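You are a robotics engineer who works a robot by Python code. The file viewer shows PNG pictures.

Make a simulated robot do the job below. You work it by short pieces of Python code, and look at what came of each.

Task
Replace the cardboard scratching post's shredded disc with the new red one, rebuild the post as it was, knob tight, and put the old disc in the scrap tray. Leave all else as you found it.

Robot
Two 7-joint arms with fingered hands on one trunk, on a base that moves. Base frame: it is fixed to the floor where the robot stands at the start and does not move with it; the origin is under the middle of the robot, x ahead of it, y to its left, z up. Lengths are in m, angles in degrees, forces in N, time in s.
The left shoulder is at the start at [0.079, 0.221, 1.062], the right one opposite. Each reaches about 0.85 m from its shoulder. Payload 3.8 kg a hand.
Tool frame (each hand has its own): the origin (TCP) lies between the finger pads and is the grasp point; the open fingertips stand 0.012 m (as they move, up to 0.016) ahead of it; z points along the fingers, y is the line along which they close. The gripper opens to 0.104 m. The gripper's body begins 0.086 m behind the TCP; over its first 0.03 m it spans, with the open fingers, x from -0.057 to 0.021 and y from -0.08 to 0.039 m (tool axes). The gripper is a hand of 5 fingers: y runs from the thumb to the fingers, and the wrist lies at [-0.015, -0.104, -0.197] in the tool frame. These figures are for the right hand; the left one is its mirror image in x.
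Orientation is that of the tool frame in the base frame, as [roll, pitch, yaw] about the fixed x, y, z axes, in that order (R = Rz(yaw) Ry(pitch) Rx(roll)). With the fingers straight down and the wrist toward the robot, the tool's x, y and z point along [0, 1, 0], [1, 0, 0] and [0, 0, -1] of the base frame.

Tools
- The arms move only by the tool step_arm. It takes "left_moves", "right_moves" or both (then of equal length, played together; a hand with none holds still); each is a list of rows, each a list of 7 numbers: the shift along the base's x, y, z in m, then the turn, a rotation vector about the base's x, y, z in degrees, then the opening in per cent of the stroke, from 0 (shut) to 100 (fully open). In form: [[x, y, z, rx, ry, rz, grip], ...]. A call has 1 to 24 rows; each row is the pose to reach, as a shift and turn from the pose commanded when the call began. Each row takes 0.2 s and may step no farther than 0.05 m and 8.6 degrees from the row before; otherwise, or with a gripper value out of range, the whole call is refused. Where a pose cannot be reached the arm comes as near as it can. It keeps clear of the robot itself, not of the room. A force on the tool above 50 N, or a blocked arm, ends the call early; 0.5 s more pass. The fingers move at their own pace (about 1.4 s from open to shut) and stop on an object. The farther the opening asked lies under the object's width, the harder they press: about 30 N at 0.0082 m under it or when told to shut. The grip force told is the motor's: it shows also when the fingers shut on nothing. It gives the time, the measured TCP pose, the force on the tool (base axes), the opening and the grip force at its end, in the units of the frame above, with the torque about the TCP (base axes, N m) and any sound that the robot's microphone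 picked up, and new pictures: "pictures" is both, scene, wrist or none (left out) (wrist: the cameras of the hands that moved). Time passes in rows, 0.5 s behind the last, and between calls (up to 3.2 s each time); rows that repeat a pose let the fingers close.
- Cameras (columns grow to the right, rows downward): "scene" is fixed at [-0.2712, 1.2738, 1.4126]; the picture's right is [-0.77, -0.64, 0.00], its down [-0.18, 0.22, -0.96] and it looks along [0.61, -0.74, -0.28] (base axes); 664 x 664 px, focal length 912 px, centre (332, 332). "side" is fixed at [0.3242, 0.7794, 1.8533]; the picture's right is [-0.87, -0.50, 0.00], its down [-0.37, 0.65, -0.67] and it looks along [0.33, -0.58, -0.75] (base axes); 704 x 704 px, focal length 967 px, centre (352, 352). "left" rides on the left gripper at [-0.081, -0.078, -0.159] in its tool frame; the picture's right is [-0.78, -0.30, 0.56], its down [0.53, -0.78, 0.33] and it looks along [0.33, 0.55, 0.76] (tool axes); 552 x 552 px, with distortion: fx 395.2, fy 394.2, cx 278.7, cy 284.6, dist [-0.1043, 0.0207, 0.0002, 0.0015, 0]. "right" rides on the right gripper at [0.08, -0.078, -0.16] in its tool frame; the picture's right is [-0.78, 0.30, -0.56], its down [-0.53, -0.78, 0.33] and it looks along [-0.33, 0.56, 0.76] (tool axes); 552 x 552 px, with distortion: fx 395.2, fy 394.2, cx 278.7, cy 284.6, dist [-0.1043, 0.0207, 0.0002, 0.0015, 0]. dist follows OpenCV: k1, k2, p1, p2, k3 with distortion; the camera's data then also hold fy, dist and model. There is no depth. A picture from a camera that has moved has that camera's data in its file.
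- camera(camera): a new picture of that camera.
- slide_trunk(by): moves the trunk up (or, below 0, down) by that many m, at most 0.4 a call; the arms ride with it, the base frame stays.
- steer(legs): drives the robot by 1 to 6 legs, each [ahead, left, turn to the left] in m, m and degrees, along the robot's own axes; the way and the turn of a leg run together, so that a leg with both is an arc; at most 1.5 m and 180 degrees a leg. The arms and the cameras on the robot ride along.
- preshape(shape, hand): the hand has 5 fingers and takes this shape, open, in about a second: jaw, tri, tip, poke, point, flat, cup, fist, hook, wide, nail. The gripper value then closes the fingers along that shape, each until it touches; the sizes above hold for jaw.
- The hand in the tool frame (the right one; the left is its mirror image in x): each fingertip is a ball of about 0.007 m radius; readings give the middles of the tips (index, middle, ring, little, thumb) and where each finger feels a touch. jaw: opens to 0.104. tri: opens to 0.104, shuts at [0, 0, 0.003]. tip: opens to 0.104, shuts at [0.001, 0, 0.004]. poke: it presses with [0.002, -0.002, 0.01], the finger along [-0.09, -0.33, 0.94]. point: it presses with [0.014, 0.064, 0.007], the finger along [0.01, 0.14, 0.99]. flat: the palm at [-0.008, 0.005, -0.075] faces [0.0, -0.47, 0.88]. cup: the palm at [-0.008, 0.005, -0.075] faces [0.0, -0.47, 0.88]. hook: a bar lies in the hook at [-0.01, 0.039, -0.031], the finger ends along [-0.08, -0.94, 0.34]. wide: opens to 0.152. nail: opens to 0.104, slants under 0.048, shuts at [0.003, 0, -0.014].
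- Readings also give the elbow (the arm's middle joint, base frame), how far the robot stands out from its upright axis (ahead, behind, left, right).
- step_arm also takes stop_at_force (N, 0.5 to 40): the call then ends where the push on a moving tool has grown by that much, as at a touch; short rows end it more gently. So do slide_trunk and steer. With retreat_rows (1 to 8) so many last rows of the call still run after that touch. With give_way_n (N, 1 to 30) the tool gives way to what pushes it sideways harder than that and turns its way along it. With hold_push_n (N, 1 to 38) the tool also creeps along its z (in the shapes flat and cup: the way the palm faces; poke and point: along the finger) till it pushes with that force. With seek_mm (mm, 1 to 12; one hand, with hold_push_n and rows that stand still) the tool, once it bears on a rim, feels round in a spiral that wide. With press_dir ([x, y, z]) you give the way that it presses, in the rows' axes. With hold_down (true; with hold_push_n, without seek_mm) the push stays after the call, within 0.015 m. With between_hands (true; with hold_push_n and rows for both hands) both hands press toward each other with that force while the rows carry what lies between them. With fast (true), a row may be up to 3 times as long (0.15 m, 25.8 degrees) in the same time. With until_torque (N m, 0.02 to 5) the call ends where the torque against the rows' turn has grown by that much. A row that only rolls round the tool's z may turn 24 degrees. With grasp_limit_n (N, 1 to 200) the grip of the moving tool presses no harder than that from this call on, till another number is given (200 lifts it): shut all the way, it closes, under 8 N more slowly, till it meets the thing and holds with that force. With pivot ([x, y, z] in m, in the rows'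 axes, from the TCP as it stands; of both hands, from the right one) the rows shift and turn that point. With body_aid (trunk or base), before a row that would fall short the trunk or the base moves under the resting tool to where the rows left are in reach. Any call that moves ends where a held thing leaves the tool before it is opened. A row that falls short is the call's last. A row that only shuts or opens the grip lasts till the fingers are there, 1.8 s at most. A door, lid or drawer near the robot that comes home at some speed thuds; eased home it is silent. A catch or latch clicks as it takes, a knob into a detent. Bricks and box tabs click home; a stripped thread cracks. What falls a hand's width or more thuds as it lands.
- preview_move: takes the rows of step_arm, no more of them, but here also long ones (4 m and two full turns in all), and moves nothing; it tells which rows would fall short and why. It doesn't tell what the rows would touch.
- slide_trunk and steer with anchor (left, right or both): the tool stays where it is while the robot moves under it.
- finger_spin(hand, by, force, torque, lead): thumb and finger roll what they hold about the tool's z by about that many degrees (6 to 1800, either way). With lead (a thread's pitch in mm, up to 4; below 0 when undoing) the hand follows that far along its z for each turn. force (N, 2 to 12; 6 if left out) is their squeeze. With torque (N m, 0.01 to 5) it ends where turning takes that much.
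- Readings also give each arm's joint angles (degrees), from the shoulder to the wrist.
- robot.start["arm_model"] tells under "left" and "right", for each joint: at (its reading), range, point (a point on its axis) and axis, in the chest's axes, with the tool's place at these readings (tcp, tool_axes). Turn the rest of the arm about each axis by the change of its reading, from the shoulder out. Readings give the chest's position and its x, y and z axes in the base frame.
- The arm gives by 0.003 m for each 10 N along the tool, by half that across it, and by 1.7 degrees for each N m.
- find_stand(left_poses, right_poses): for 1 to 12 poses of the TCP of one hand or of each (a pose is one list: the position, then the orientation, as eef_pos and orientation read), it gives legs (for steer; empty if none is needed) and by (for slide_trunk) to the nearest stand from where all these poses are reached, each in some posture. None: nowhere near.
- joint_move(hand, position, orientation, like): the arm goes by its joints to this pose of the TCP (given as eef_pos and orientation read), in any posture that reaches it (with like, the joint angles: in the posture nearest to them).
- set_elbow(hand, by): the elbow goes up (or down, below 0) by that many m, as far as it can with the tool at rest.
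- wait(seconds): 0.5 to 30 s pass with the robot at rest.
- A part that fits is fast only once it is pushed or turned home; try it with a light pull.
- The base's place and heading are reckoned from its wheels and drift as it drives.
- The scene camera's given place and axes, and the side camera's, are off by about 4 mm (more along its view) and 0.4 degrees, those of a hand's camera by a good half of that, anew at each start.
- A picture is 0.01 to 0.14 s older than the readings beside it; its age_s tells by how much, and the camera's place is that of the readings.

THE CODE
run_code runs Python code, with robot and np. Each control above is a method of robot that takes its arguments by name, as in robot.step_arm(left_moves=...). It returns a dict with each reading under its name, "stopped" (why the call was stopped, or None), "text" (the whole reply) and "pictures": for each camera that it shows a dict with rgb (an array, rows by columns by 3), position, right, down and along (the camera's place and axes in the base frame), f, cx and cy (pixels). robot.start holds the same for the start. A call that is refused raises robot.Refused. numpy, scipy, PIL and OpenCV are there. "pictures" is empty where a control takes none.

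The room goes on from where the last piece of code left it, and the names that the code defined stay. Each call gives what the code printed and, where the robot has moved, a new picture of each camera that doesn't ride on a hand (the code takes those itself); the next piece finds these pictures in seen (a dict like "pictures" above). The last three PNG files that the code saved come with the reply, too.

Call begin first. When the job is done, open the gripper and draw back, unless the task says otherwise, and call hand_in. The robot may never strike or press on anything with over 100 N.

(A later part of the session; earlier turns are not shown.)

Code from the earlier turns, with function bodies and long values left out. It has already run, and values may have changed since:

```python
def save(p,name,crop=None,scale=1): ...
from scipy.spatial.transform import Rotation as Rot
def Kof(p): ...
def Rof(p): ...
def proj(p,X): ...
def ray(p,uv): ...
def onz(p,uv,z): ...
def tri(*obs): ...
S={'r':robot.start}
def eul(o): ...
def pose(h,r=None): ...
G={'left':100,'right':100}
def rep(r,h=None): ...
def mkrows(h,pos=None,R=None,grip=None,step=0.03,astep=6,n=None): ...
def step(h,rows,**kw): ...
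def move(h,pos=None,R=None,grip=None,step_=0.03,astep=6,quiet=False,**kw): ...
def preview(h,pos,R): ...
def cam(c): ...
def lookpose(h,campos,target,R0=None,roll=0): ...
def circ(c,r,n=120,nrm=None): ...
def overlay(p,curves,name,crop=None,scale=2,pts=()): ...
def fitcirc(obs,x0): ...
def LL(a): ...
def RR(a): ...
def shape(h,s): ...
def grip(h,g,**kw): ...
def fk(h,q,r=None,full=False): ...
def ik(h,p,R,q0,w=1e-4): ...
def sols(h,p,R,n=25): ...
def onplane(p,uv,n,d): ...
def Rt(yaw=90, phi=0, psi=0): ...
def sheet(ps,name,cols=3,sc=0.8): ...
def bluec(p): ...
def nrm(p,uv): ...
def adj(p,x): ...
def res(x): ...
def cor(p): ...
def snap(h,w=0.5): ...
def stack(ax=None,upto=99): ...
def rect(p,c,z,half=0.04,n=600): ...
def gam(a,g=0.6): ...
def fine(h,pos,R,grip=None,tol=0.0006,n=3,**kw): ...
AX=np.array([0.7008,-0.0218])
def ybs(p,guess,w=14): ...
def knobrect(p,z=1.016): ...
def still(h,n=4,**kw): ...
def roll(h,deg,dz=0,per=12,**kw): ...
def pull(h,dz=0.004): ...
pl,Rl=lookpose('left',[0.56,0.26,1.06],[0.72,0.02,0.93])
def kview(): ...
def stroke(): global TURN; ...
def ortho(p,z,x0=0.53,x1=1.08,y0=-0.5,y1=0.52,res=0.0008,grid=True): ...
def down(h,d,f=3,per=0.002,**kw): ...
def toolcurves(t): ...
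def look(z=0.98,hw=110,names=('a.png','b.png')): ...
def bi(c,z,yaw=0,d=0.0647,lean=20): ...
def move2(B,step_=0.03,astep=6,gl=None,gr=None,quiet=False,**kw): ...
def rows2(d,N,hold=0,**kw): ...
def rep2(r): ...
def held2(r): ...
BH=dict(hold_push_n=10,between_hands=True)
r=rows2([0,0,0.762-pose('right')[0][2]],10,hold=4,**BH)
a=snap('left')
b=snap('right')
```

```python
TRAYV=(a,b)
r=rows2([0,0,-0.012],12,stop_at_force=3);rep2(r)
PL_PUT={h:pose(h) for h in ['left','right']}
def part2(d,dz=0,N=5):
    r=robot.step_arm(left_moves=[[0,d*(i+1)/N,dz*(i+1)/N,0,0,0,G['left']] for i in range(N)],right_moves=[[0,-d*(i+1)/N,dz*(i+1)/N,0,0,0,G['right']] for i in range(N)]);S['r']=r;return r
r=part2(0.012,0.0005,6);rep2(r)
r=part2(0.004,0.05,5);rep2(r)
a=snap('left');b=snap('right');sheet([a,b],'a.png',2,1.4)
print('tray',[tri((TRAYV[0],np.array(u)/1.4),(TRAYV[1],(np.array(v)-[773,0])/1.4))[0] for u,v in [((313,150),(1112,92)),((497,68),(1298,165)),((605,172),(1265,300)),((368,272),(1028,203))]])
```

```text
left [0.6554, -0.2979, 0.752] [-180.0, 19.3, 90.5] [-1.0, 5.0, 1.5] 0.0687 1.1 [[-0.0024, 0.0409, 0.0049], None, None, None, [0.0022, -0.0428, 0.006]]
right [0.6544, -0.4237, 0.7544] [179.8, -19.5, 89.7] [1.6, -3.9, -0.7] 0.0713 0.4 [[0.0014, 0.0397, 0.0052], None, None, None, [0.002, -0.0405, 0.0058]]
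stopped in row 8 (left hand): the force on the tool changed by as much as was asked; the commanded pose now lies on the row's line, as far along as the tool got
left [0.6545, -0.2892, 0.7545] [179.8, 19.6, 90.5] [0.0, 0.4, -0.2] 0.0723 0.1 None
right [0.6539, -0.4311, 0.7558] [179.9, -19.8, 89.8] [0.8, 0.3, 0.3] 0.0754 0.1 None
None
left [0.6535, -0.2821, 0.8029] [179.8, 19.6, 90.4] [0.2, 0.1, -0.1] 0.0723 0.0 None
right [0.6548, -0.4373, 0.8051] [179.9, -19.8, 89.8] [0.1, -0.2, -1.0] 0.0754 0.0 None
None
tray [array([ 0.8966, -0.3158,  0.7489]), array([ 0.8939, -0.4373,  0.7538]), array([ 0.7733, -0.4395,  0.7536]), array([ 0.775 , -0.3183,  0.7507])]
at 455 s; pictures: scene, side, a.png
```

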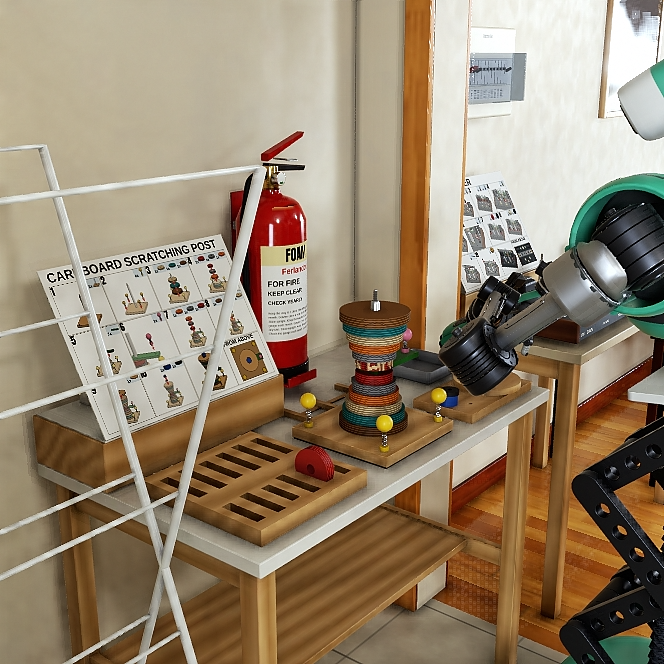

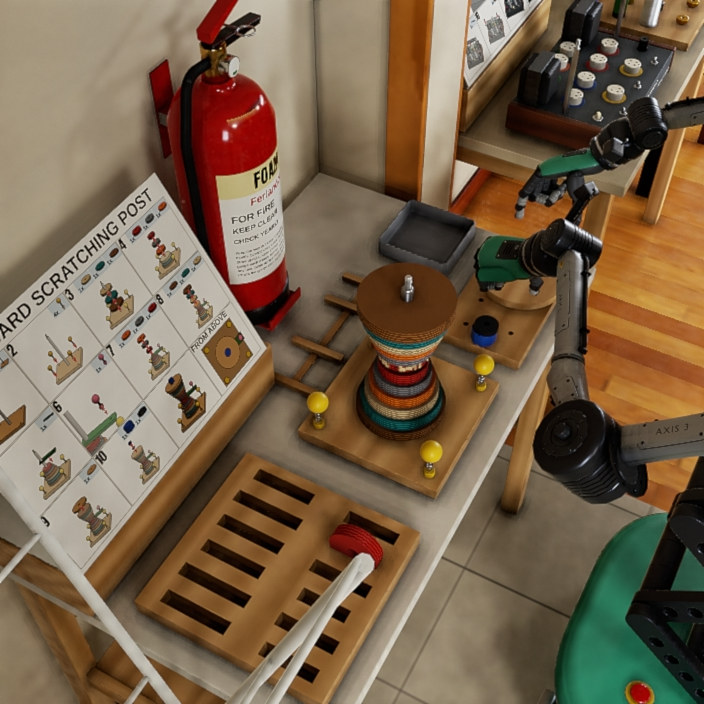

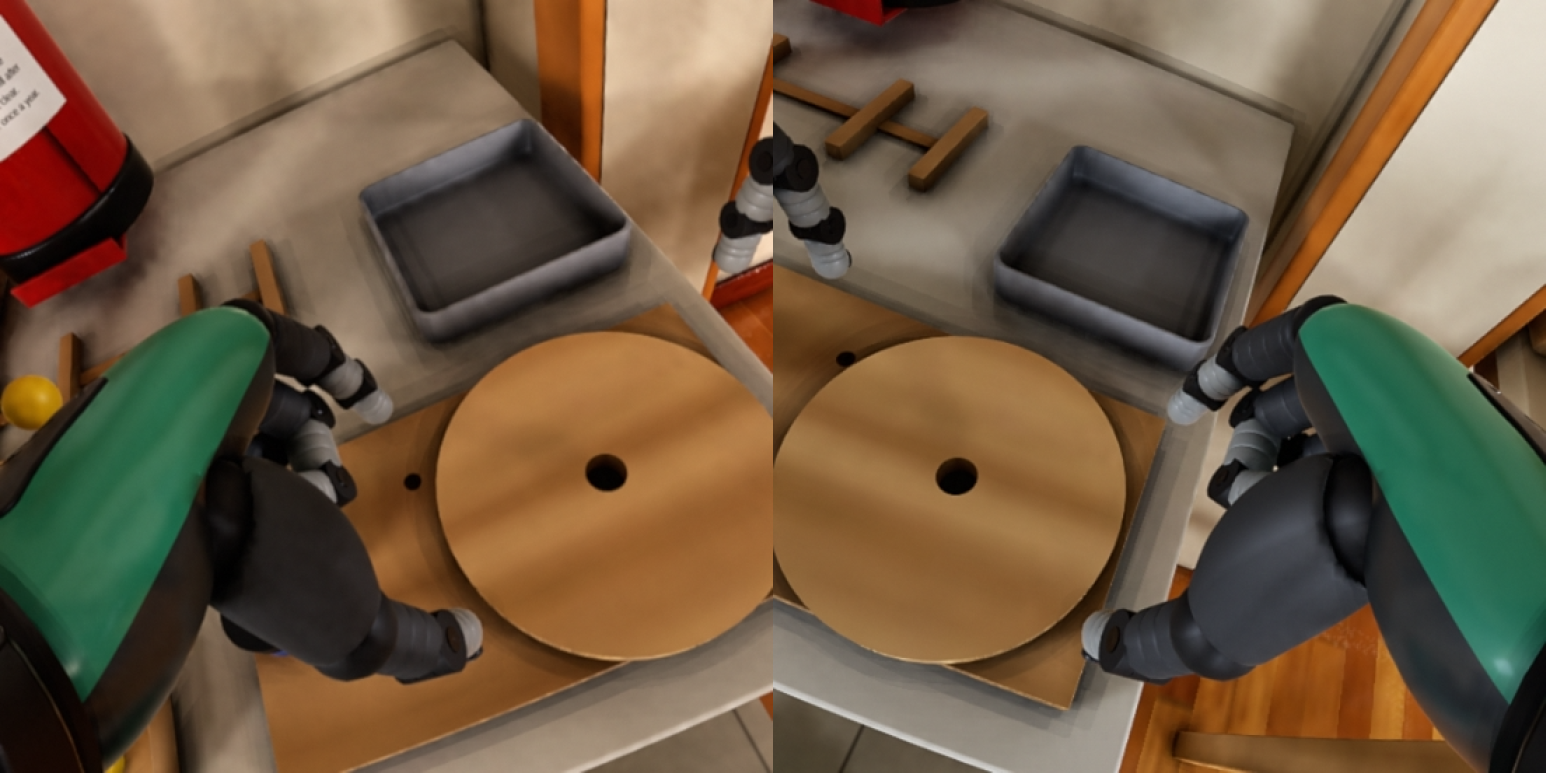

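```python
X,e=tri((a,(606/1.4,472/1.4)),(b,((956-773)/1.4,476/1.4)));print(X,e)
PILE=X[:2].copy()
r=part2(0.005,0.27,12)
move('left',[0.62,0.05,1.08],Rt(80,20),quiet=True)
LW=(np.array([0.625,0.17,0.945]),Rl)
move('left',[0.61,0.19,1.03],Rt(50,20),quiet=True)
move('left',*LW)
move('right',[0.66,-0.2,1.06],Rt(95),quiet=True)
shape('right','wide');grip('right',94)
R=Rt(100); c=np.r_[AX,0]+R.apply([0.003,0,0])
move('right',c+[0,0,1.03],R,quiet=True);fine('right',c+[0,0,0.98],R)
r=down('right',0.0225,f=3);print(r.get('right_touch'))
a,b=look(0.96,hw=140)
```

```text
[ 0.6545 -0.3603  0.7538] [[0.3, 0.6], [0.3, -0.6]]
left t 464.5 pos [0.6254, 0.1697, 0.9472] ori [142.7, 33.1, 25.2] F [-0.1, -0.1, 0.1] T [-0.03, 0.0, 0.0] w 0.0723 ff 0.1 q [34.6, 67.2, -30.0, 73.0, 148.8, -77.3, -59.4] elb [0.2771, 0.3243, 1.0635]
right t 475.8 pos [0.7006, -0.0175, 0.9558] ori [-180.0, 0.2, 99.7] F [-0.2, 0.2, -0.4] T [0.01, 0.01, 0.02] w 0.1421 ff 0.0 q [82.0, -0.6, -73.2, 76.5, 38.2, -84.6, 61.0] elb [0.4812, -0.3503, 1.0937]
None
at 476 s; pictures: scene, side, a.png, b.png
```

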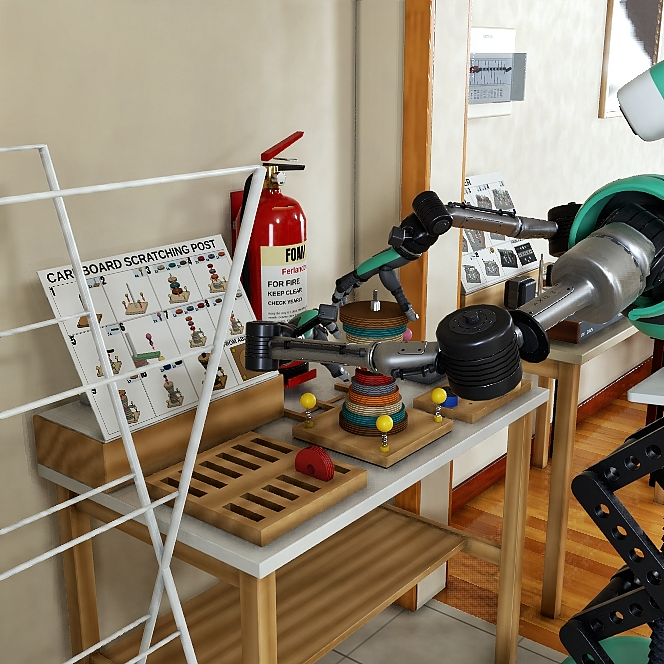

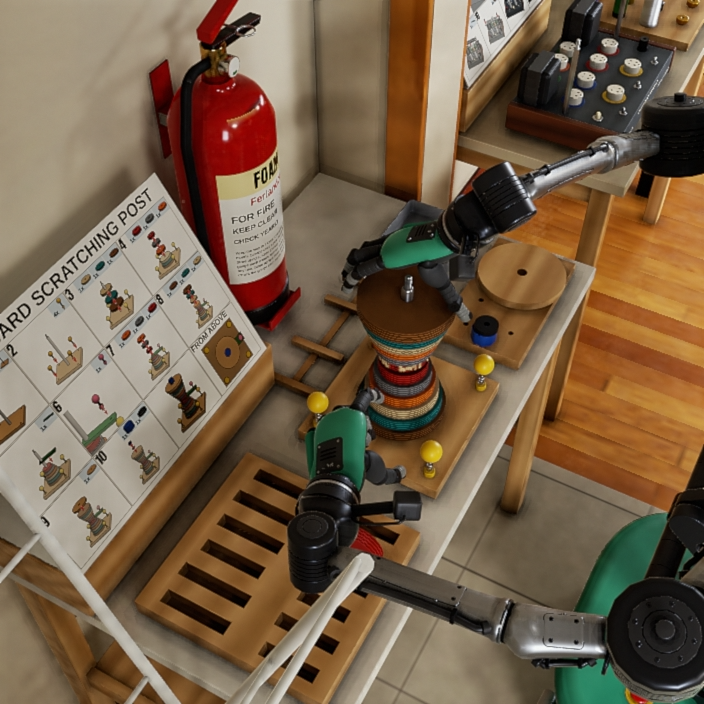

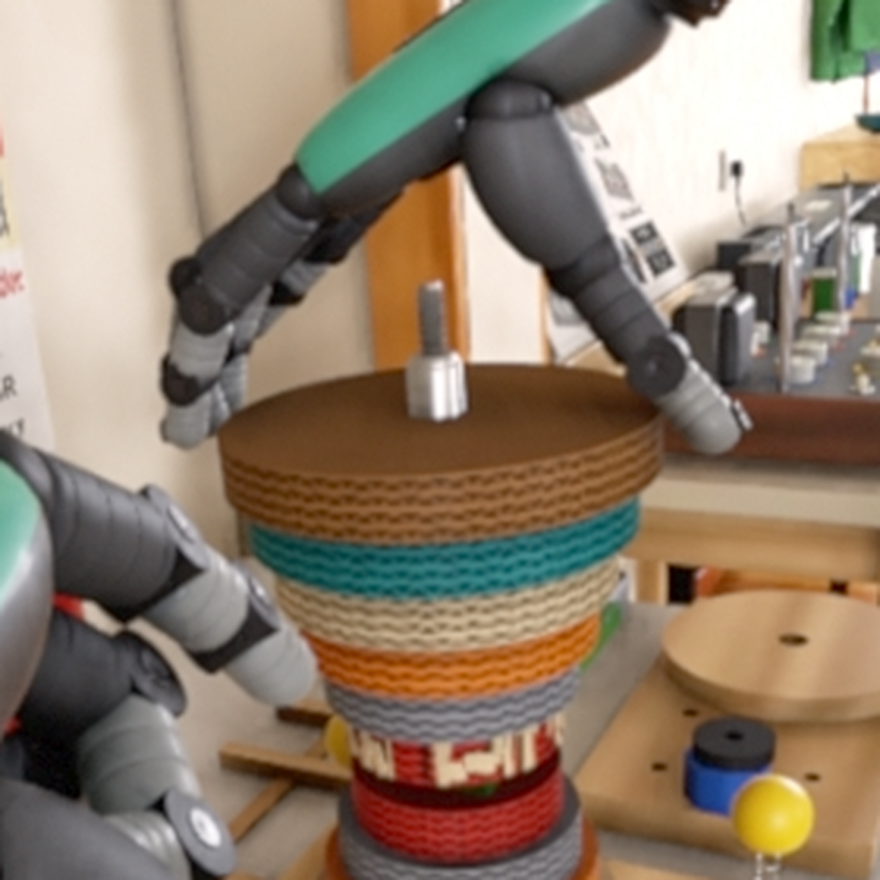

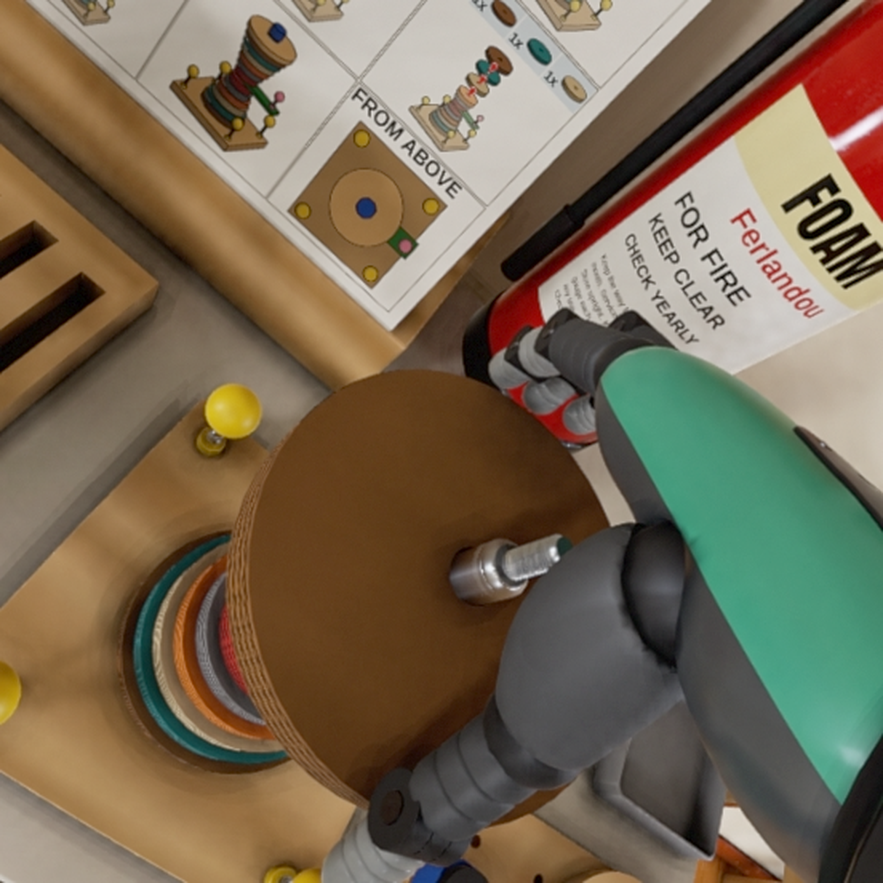

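```python
def close(h,lim=10):
    r=step(h,[[0,0,0,0,0,0,0]]*3,grasp_limit_n=lim);r=still(h,6)
    print('closed',r[h+'_eef_pos'],r[h+'_grip_width'],r[h+'_finger_force'],r[h+'_mean force'],r.get(h+'_touch'),r['stopped']);return r
def up(h,d,per=0.003,f=6):
    N=int(np.ceil(d/per));per=d/N
    while N>0:
        n=min(N,24); r=step(h,[[0,0,per*(i+1),0,0,0,G[h]] for i in range(n)],stop_at_force=f); N-=n
        if r['stopped']: break
    print('up',r[h+'_eef_pos'],r[h+'_wrist_force'],r[h+'_grip_width'],r[h+'_finger_force'],r.get(h+'_touch'),r['stopped']);return r
step('right',[[0,-0.001,0.0005,0,0,0,94]])
close('right',10)
OFF={'brown':pose('right')}
up('right',0.012,0.002)
r=robot.wait(seconds=2);S['r']=r;print(r['right_mean force'],r['right_touch'],r['right_finger_force'])
a,b=look(0.97,hw=140)
```

```text
closed [0.7005, -0.0183, 0.9581] 0.1239 10.0 [-0.3, -0.5, 1.89] [[0.0063, 0.0644, -0.0117], [-0.011, 0.0637, 0.0003], [-0.0268, 0.0599, -0.0058], None, [0.0012, -0.0653, -0.0123]] None
up [0.7001, -0.0181, 0.9683] [0.2, -1.2, -0.5] 0.1237 9.9 [[0.0066, 0.0636, -0.0108], [-0.0111, 0.0638, -0.0003], [-0.0271, 0.0595, -0.0058], None, [0.0, -0.0653, -0.0128]] None
[0.16, -1.13, -0.25] [[0.0063, 0.0653, -0.0113], [-0.0111, 0.0641, -0.0004], [-0.0278, 0.06, -0.005], None, [0.0009, -0.0649, -0.0109]] 10.2
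at 484 s; pictures: scene, side, a.png, b.png
```

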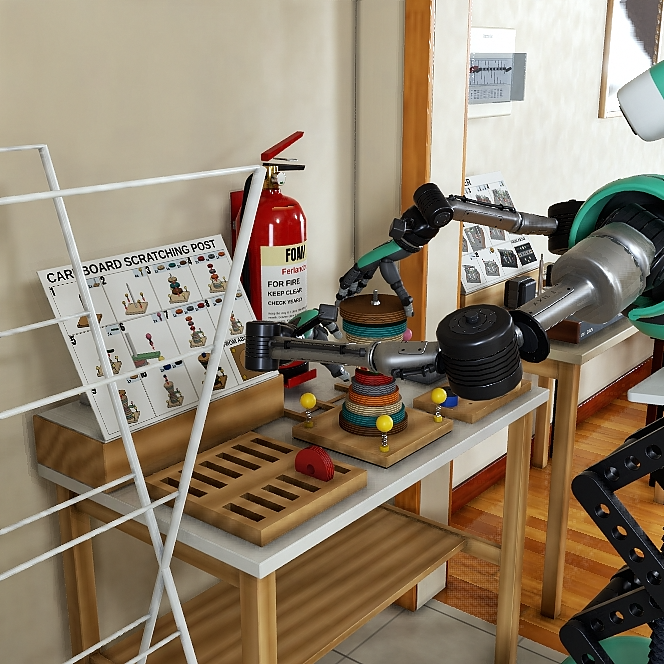

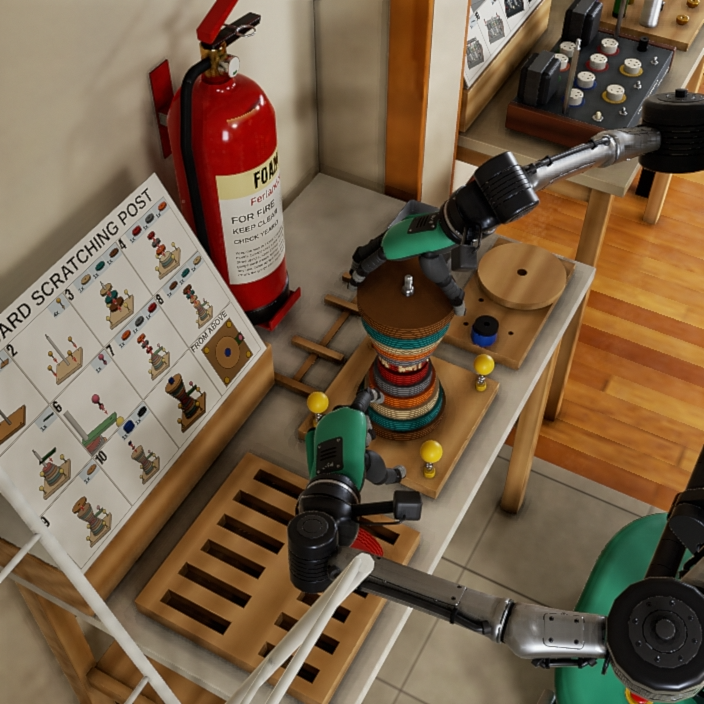

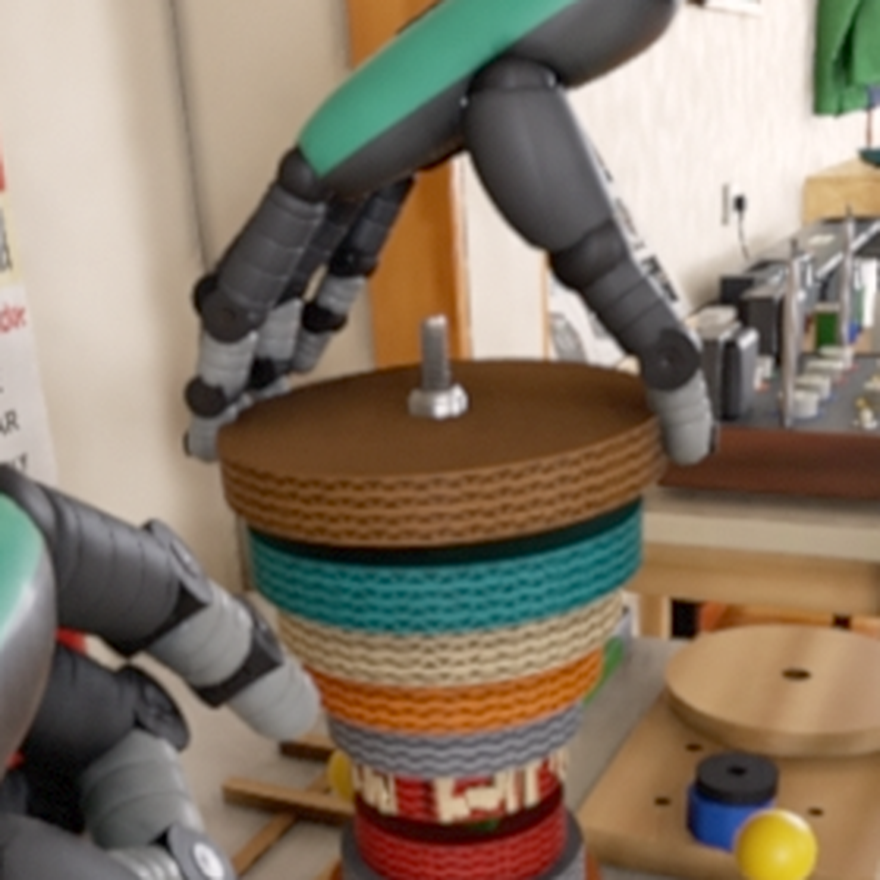

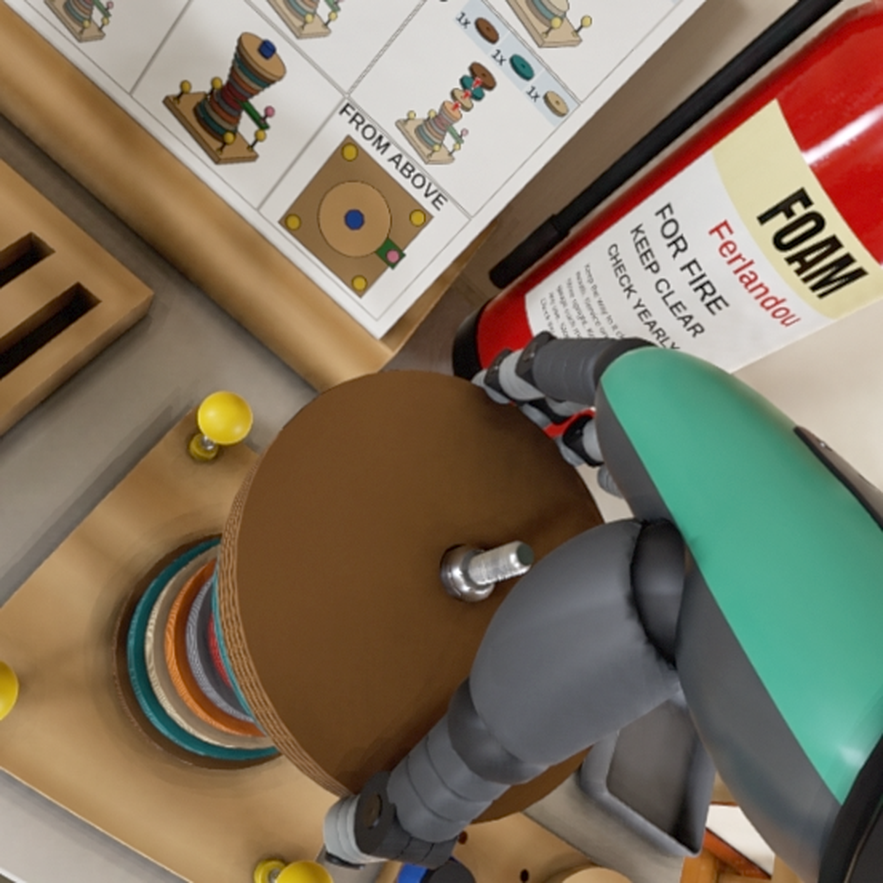

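```python
ZB={'red':0.861,'grey':0.879,'orange':0.897,'cream':0.915,'teal':0.933,'brown':0.951}
ZP={'brown':0.755,'teal':0.773,'cream':0.791,'orange':0.809,'grey':0.827}
PUT={}
def off_to_pile(name,h='right'):
    p0,R=OFF[name]; rel=p0-np.r_[AX,ZB[name]]
    up(h,1.02+rel[2]-pose(h)[0][2],0.004)
    v=snap(h); assert S['r'].get(h+'_touch')
    Y=Rot.from_euler('z',90-R.as_euler('xyz',degrees=True)[2]+5,degrees=True)
    tgt=np.r_[PILE,ZP[name]]+Y.apply(rel);R2=Y*R
    move(h,[tgt[0],tgt[1]+0.05,1.025+rel[2]],R2,step_=0.025,quiet=True)
    move(h,tgt+[0,0,0.04],R2,step_=0.025,quiet=True)
    fine(h,tgt+[0,0,0.012],R2)
    r=down(h,0.02,f=2.5);print(r.get(h+'_touch'),'expected z',tgt[2])
    PUT[name]=pose(h); return v
v=off_to_pile('brown')
b=snap('right');sheet([v,b],'a.png',2,1.4)
```

```text
up [0.7012, -0.0186, 1.0272] [0.5, 0.1, 0.1] 0.122 9.4 [[0.0062, 0.0635, -0.011], [-0.011, 0.0639, -0.0003], [-0.0273, 0.0597, -0.0046], None, [0.0017, -0.0652, -0.0113]] None
right t 497.4 pos [0.6541, -0.3565, 0.7615] ori [180.0, 0.2, 95.1] F [0.4, 0.4, 0.9] T [0.04, -0.04, 0.01] w 0.1219 ff 9.8 q [50.3, 56.5, -69.8, 108.1, 29.1, -55.2, 57.6] elb [0.3278, -0.6073, 1.0359]
STOPPED: stopped in row 10 (right hand): the force on the tool changed by as much as was asked; the commanded pose now lies on the row's line, as far along as the tool got
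[[0.0053, 0.064, -0.011], [-0.0096, 0.064, -0.0005], [-0.0263, 0.0605, -0.0053], None, [0.0017, -0.0643, -0.0117]] expected z 0.7621
at 498 s; pictures: scene, side, a.png
```

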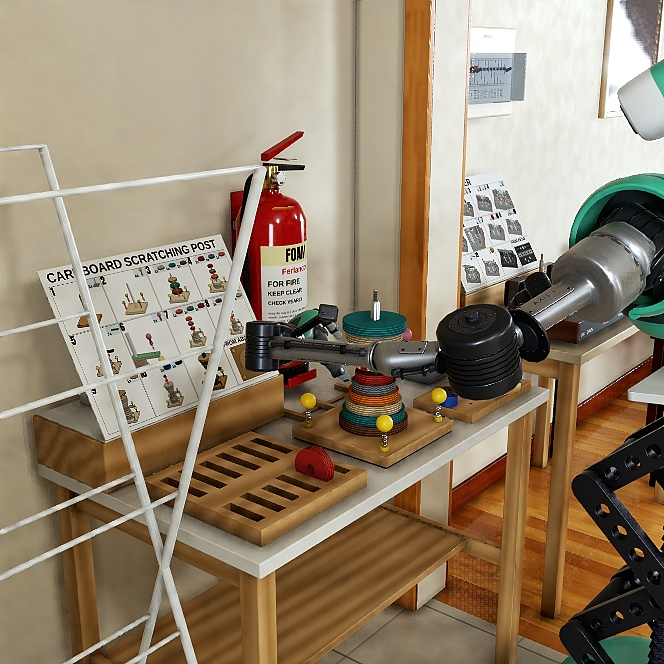

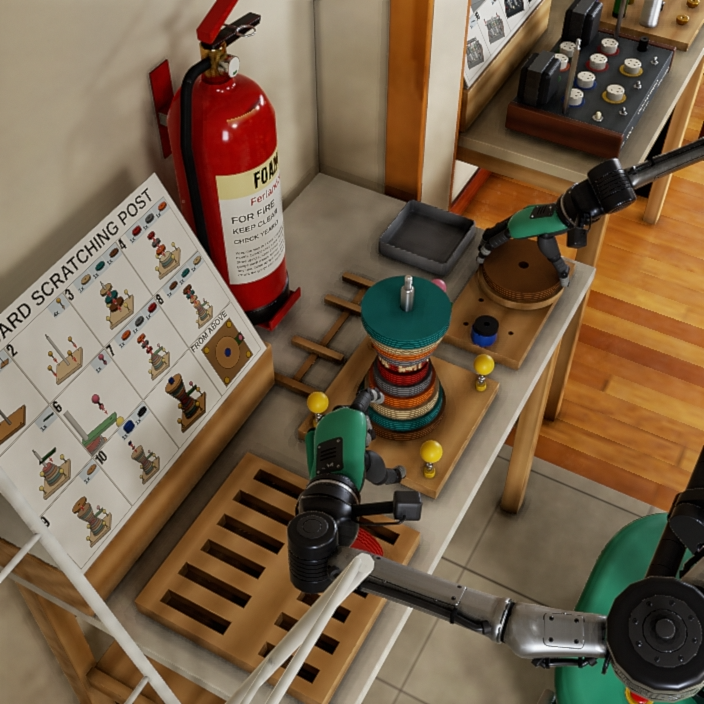

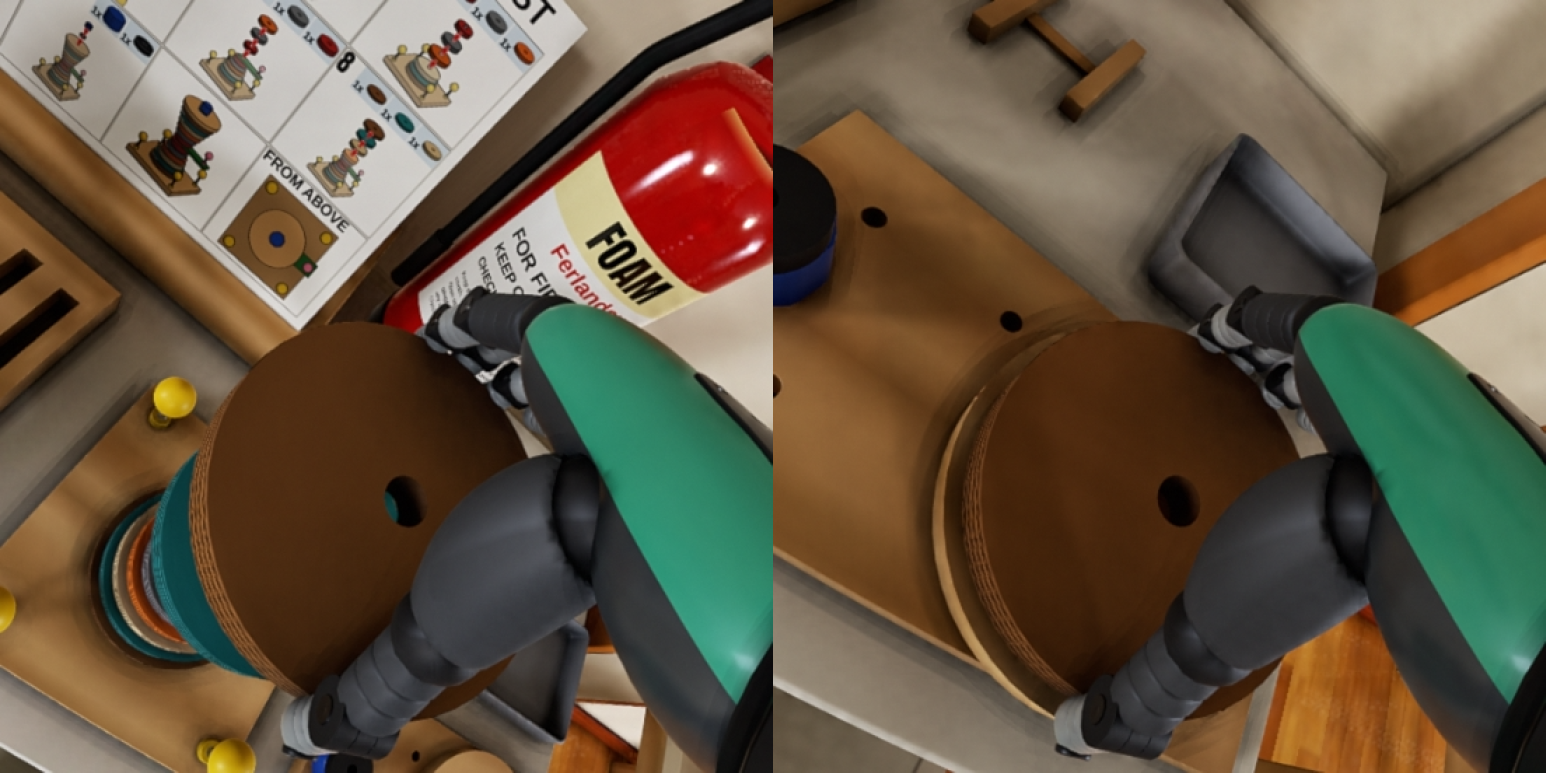

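```python
PV={}
def release_pile(name,g,h='right'):
    step(h,[[0,0,0,0,0,0,g]]);p,R=pose(h)
    move(h,p+[0,0,0.05],R,step_=0.012,quiet=True);PV[name]=snap(h)
    move(h,[p[0],p[1]+0.06,1.05],R,quiet=True)
def take_post(name,R,g,z,dx=0.003,h='right',lim=10):
    c=np.r_[AX,0]+R.apply([dx,0,0])*[1,1,0]
    move(h,c+[0,0,1.04],R,grip=g,quiet=True);fine(h,c+[0,0,1.02],R)
    if z+0.025<1.02:
        r=move(h,c+[0,0,z+0.025],R,step_=0.005,quiet=True,stop_at_force=3)
        if r['stopped']: rep(r,h);print(r.get(h+'_touch'));return False
    fine(h,c+[0,0,z+0.02],R,stop_at_force=3)
    r=down(h,pose(h)[0][2]-z-0.0005,f=3);print(r.get(h+'_touch'))
    if r['stopped']: return False
    fine(h,c+[0,0,z],R,tol=0.001,n=1,stop_at_force=3)
    return True
release_pile('brown',94)
ok=take_post('teal',Rt(100),88,0.9425)
if ok:
    close('right',10);OFF['teal']=pose('right');up('right',0.012,0.002)
a,b=look(0.96,hw=140)
```

```text
right t 515.5 pos [0.702, -0.0197, 0.943] ori [179.6, 0.0, 100.2] F [0.2, -0.7, 0.1] T [-0.02, 0.02, 0.0] w 0.1347 ff 0.0 q [81.4, 0.6, -75.3, 77.0, 38.3, -82.0, 61.8] elb [0.4781, -0.3574, 1.0909]
None
closed [0.7004, -0.0188, 0.9436] 0.1105 10.1 [-0.04, -0.2, 3.37] [[0.0057, 0.0592, -0.007], [-0.0108, 0.0572, 0.0021], [-0.0259, 0.0544, -0.0001], None, [-0.0005, -0.0579, -0.0053]] None
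up [0.6999, -0.0186, 0.9545] [1.1, 0.4, -0.7] 0.1136 10.2 [[0.006, 0.0574, -0.0069], [-0.0113, 0.059, 0.0019], [-0.0256, 0.054, -0.0006], None, [-0.0002, -0.0596, -0.0068]] None
at 521 s; pictures: scene, side, a.png, b.png
```

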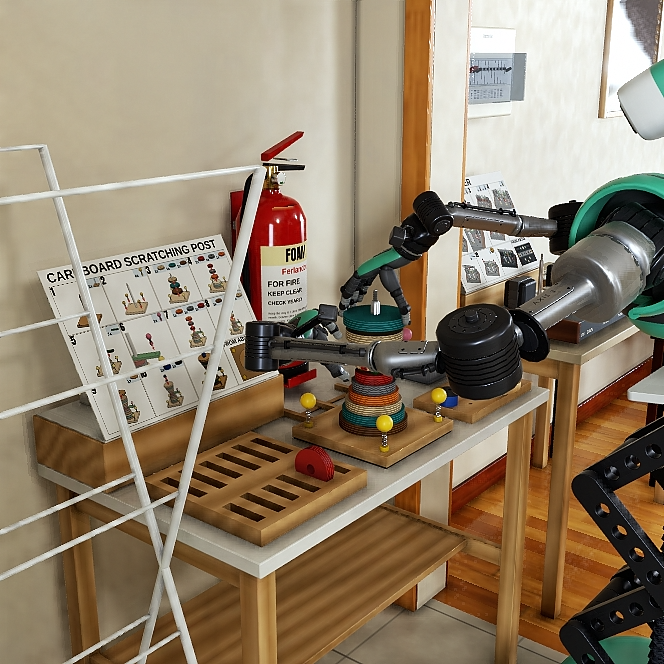

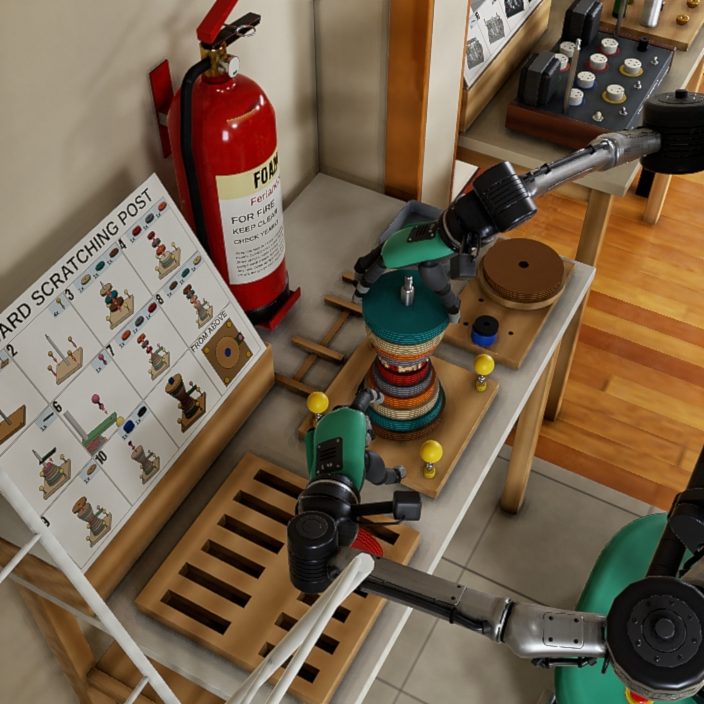

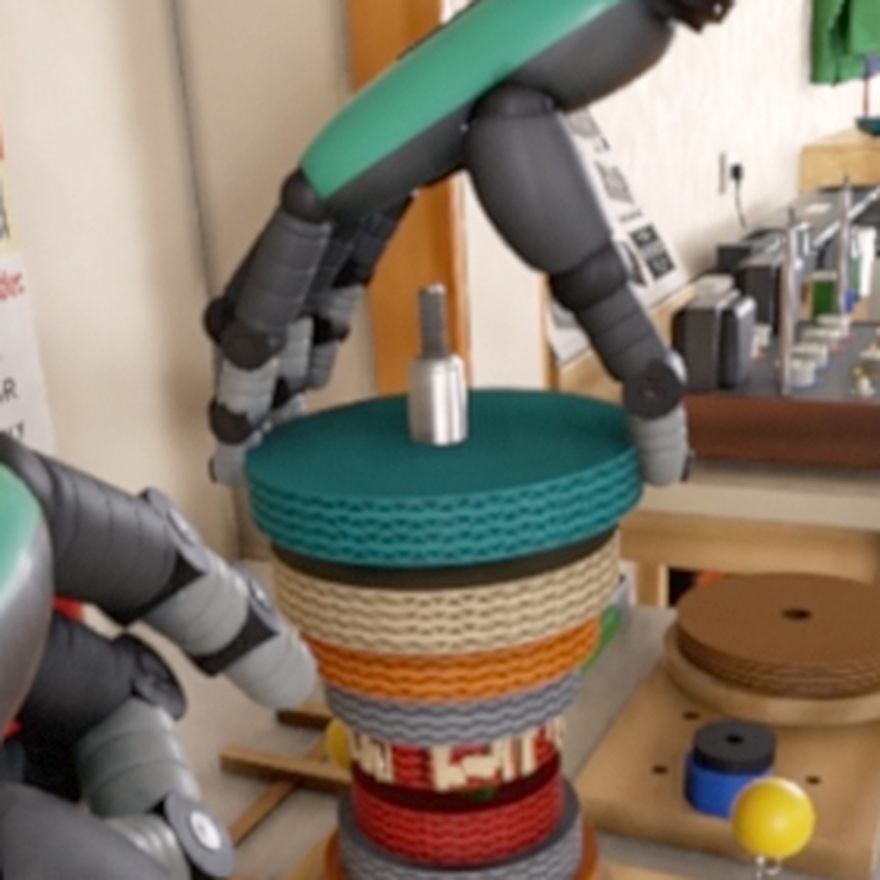

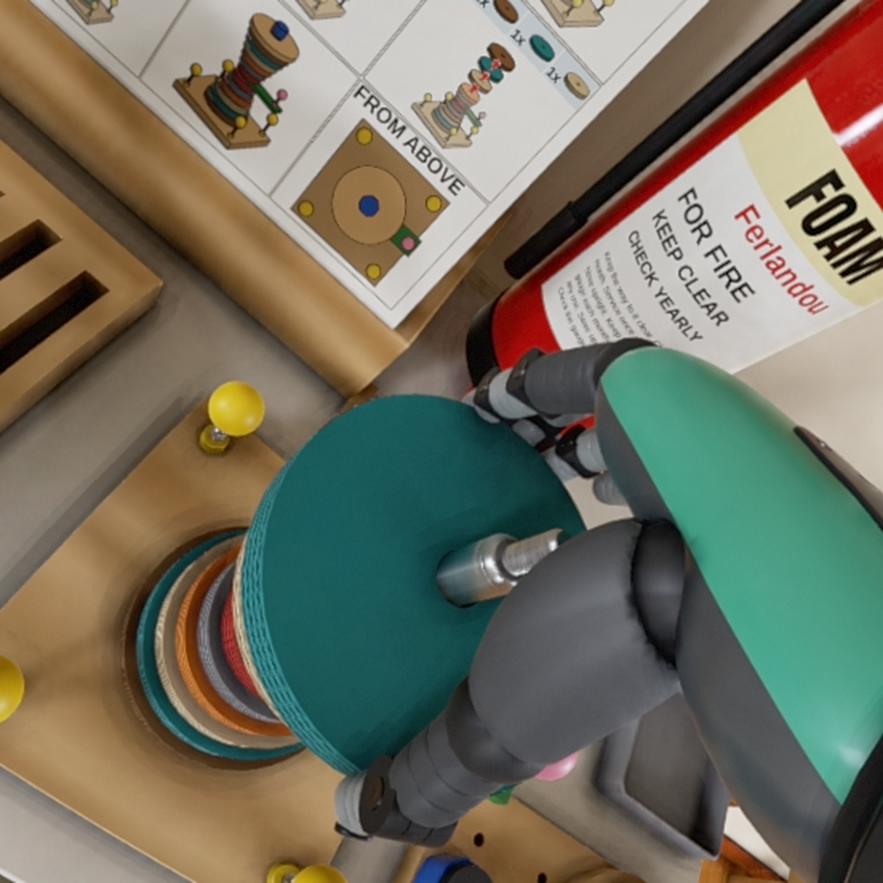

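```python
v=off_to_pile('teal')
release_pile('teal',88)
def RT(yaw,th): return Rot.from_euler('z',yaw-90,degrees=True)*Rt(90,-th)
ok=take_post('cream',RT(100,12),81,0.9295,dx=0.002)
a,b=look(0.96,hw=140)
```

```text
up [0.7001, -0.0188, 1.0309] [0.1, -1.4, -1.2] 0.1107 10.6 [[0.0056, 0.0571, -0.0058], [-0.0117, 0.0571, 0.0032], [-0.0261, 0.0536, 0.0012], None, [-0.0007, -0.0603, -0.0057]] None
right t 535.3 pos [0.6532, -0.3564, 0.7836] ori [-179.8, -0.4, 95.2] F [-0.2, 0.5, 1.5] T [0.03, -0.09, 0.02] w 0.1107 ff 9.5 q [51.6, 58.0, -68.2, 110.7, 32.3, -57.2, 56.2] elb [0.3263, -0.6168, 1.0449]
STOPPED: stopped in row 8 (right hand): the force on the tool changed by as much as was asked; the commanded pose now lies on the row's line, as far along as the tool got
[[0.0054, 0.0573, -0.0062], [-0.0107, 0.057, 0.0027], [-0.026, 0.0528, 0.0007], None, [-0.0002, -0.0591, -0.0058]] expected z 0.7836
right t 552.8 pos [0.6994, -0.0184, 0.929] ori [-179.7, -12.1, 100.1] F [0.1, 0.6, -0.5] T [0.02, 0.04, -0.01] w 0.1227 ff 0.2 q [75.4, 6.7, -71.3, 82.6, 39.3, -74.0, 64.7] elb [0.4698, -0.3866, 1.0619]
None
at 554 s; pictures: scene, side, a.png, b.png
```

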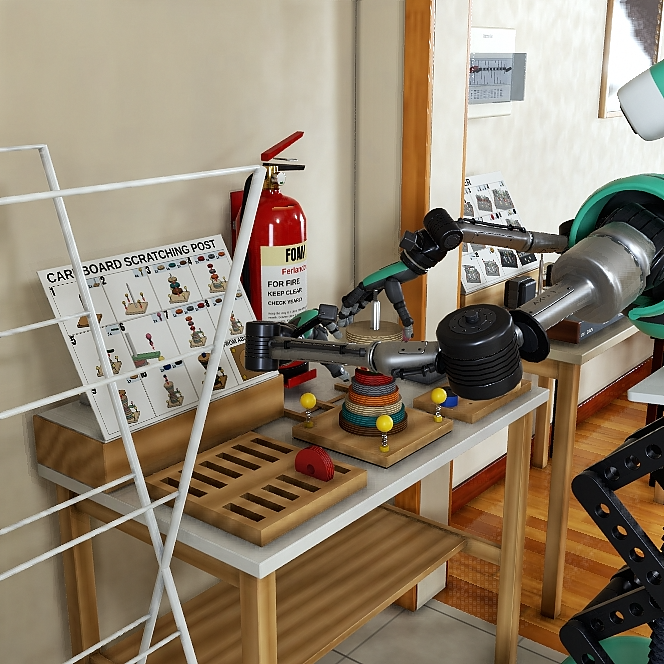

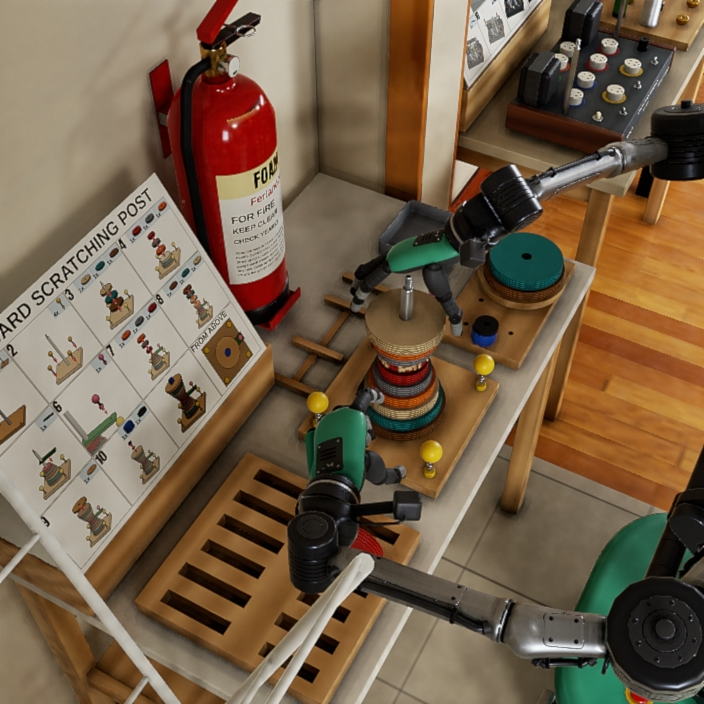

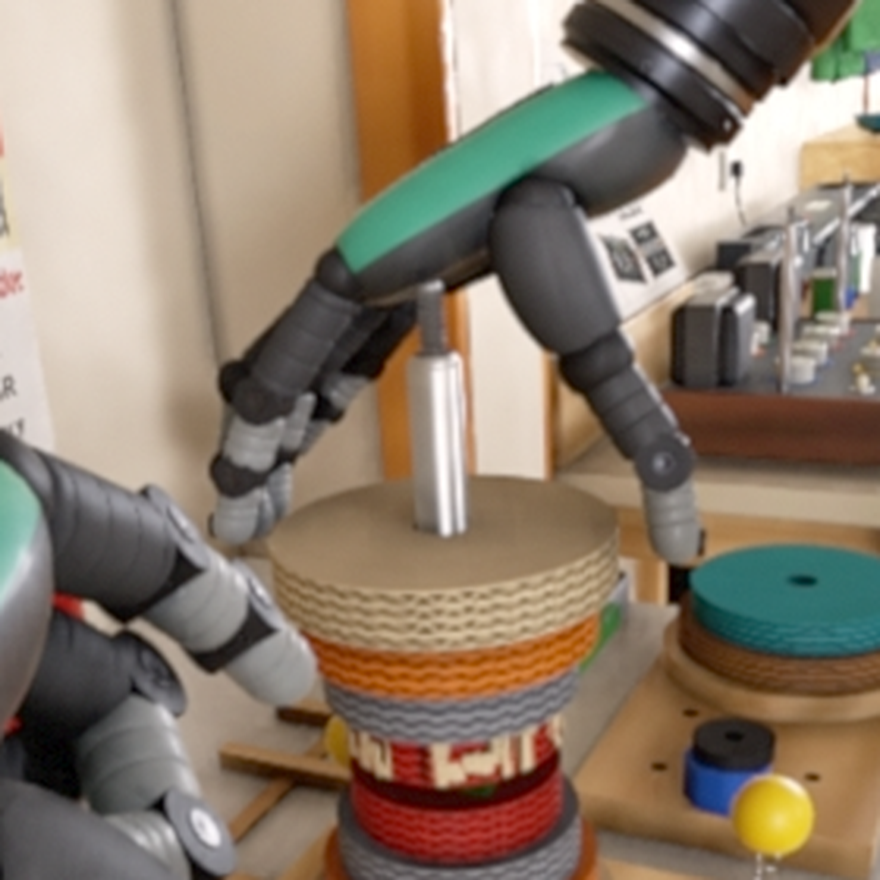

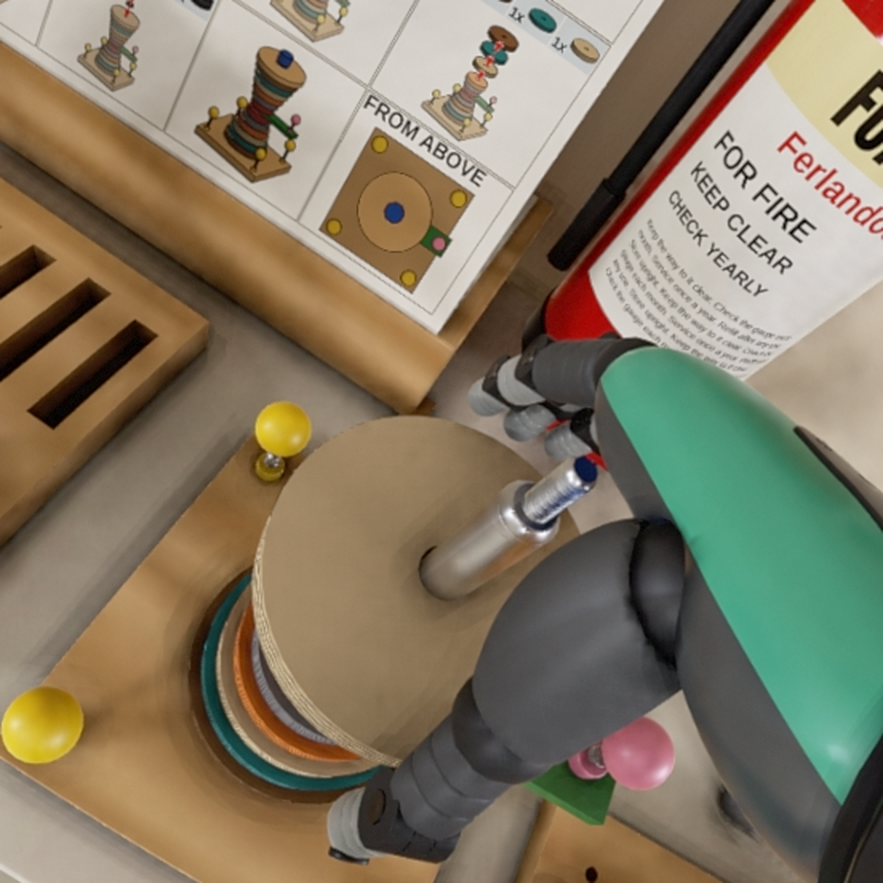

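```python
r=close('right',10);OFF['cream']=pose('right');r=up('right',0.012,0.002)
a,b=look(0.96,hw=140)
t=r['right_touch']
if t[0] and t[1] and t[4] and not r['stopped']:
    v=off_to_pile('cream'); b=snap('right');sheet([v,b],'c.png',2,1.4)
```

```text
closed [0.6998, -0.0212, 0.9308] 0.1036 9.9 [-1.2, 0.2, 2.94] [[0.006, 0.0528, -0.0017], [-0.0097, 0.0535, 0.0042], None, None, [0.0003, -0.0524, -0.0026]] None
up [0.7007, -0.0206, 0.9399] [-0.1, -0.9, -1.3] 0.1019 10.3 [[0.0065, 0.053, -0.0007], [-0.0092, 0.0529, 0.0062], None, None, [0.0002, -0.0527, -0.0023]] None
up [0.6999, -0.0217, 1.0363] [0.0, 0.9, 0.5] 0.102 9.7 [[0.0052, 0.0529, -0.0011], [-0.0097, 0.0519, 0.0047], None, None, [0.0001, -0.0521, -0.0022]] None
right t 574.2 pos [0.6538, -0.3606, 0.8076] ori [179.5, -11.8, 95.1] F [-0.6, -0.2, 1.9] T [0.0, 0.02, -0.02] w 0.1032 ff 9.9 q [44.7, 62.8, -58.0, 111.7, 43.8, -48.2, 51.6] elb [0.3028, -0.6257, 1.0494]
STOPPED: stopped in row 9 (right hand): the force on the tool changed by as much as was asked; the commanded pose now lies on the row's line, as far along as the tool got
[[0.0059, 0.0525, 0.0], [-0.0095, 0.0518, 0.005], None, None, [-0.0004, -0.0541, -0.0021]] expected z 0.8068
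at 575 s; pictures: scene, side, a.png, b.png, c.png
```

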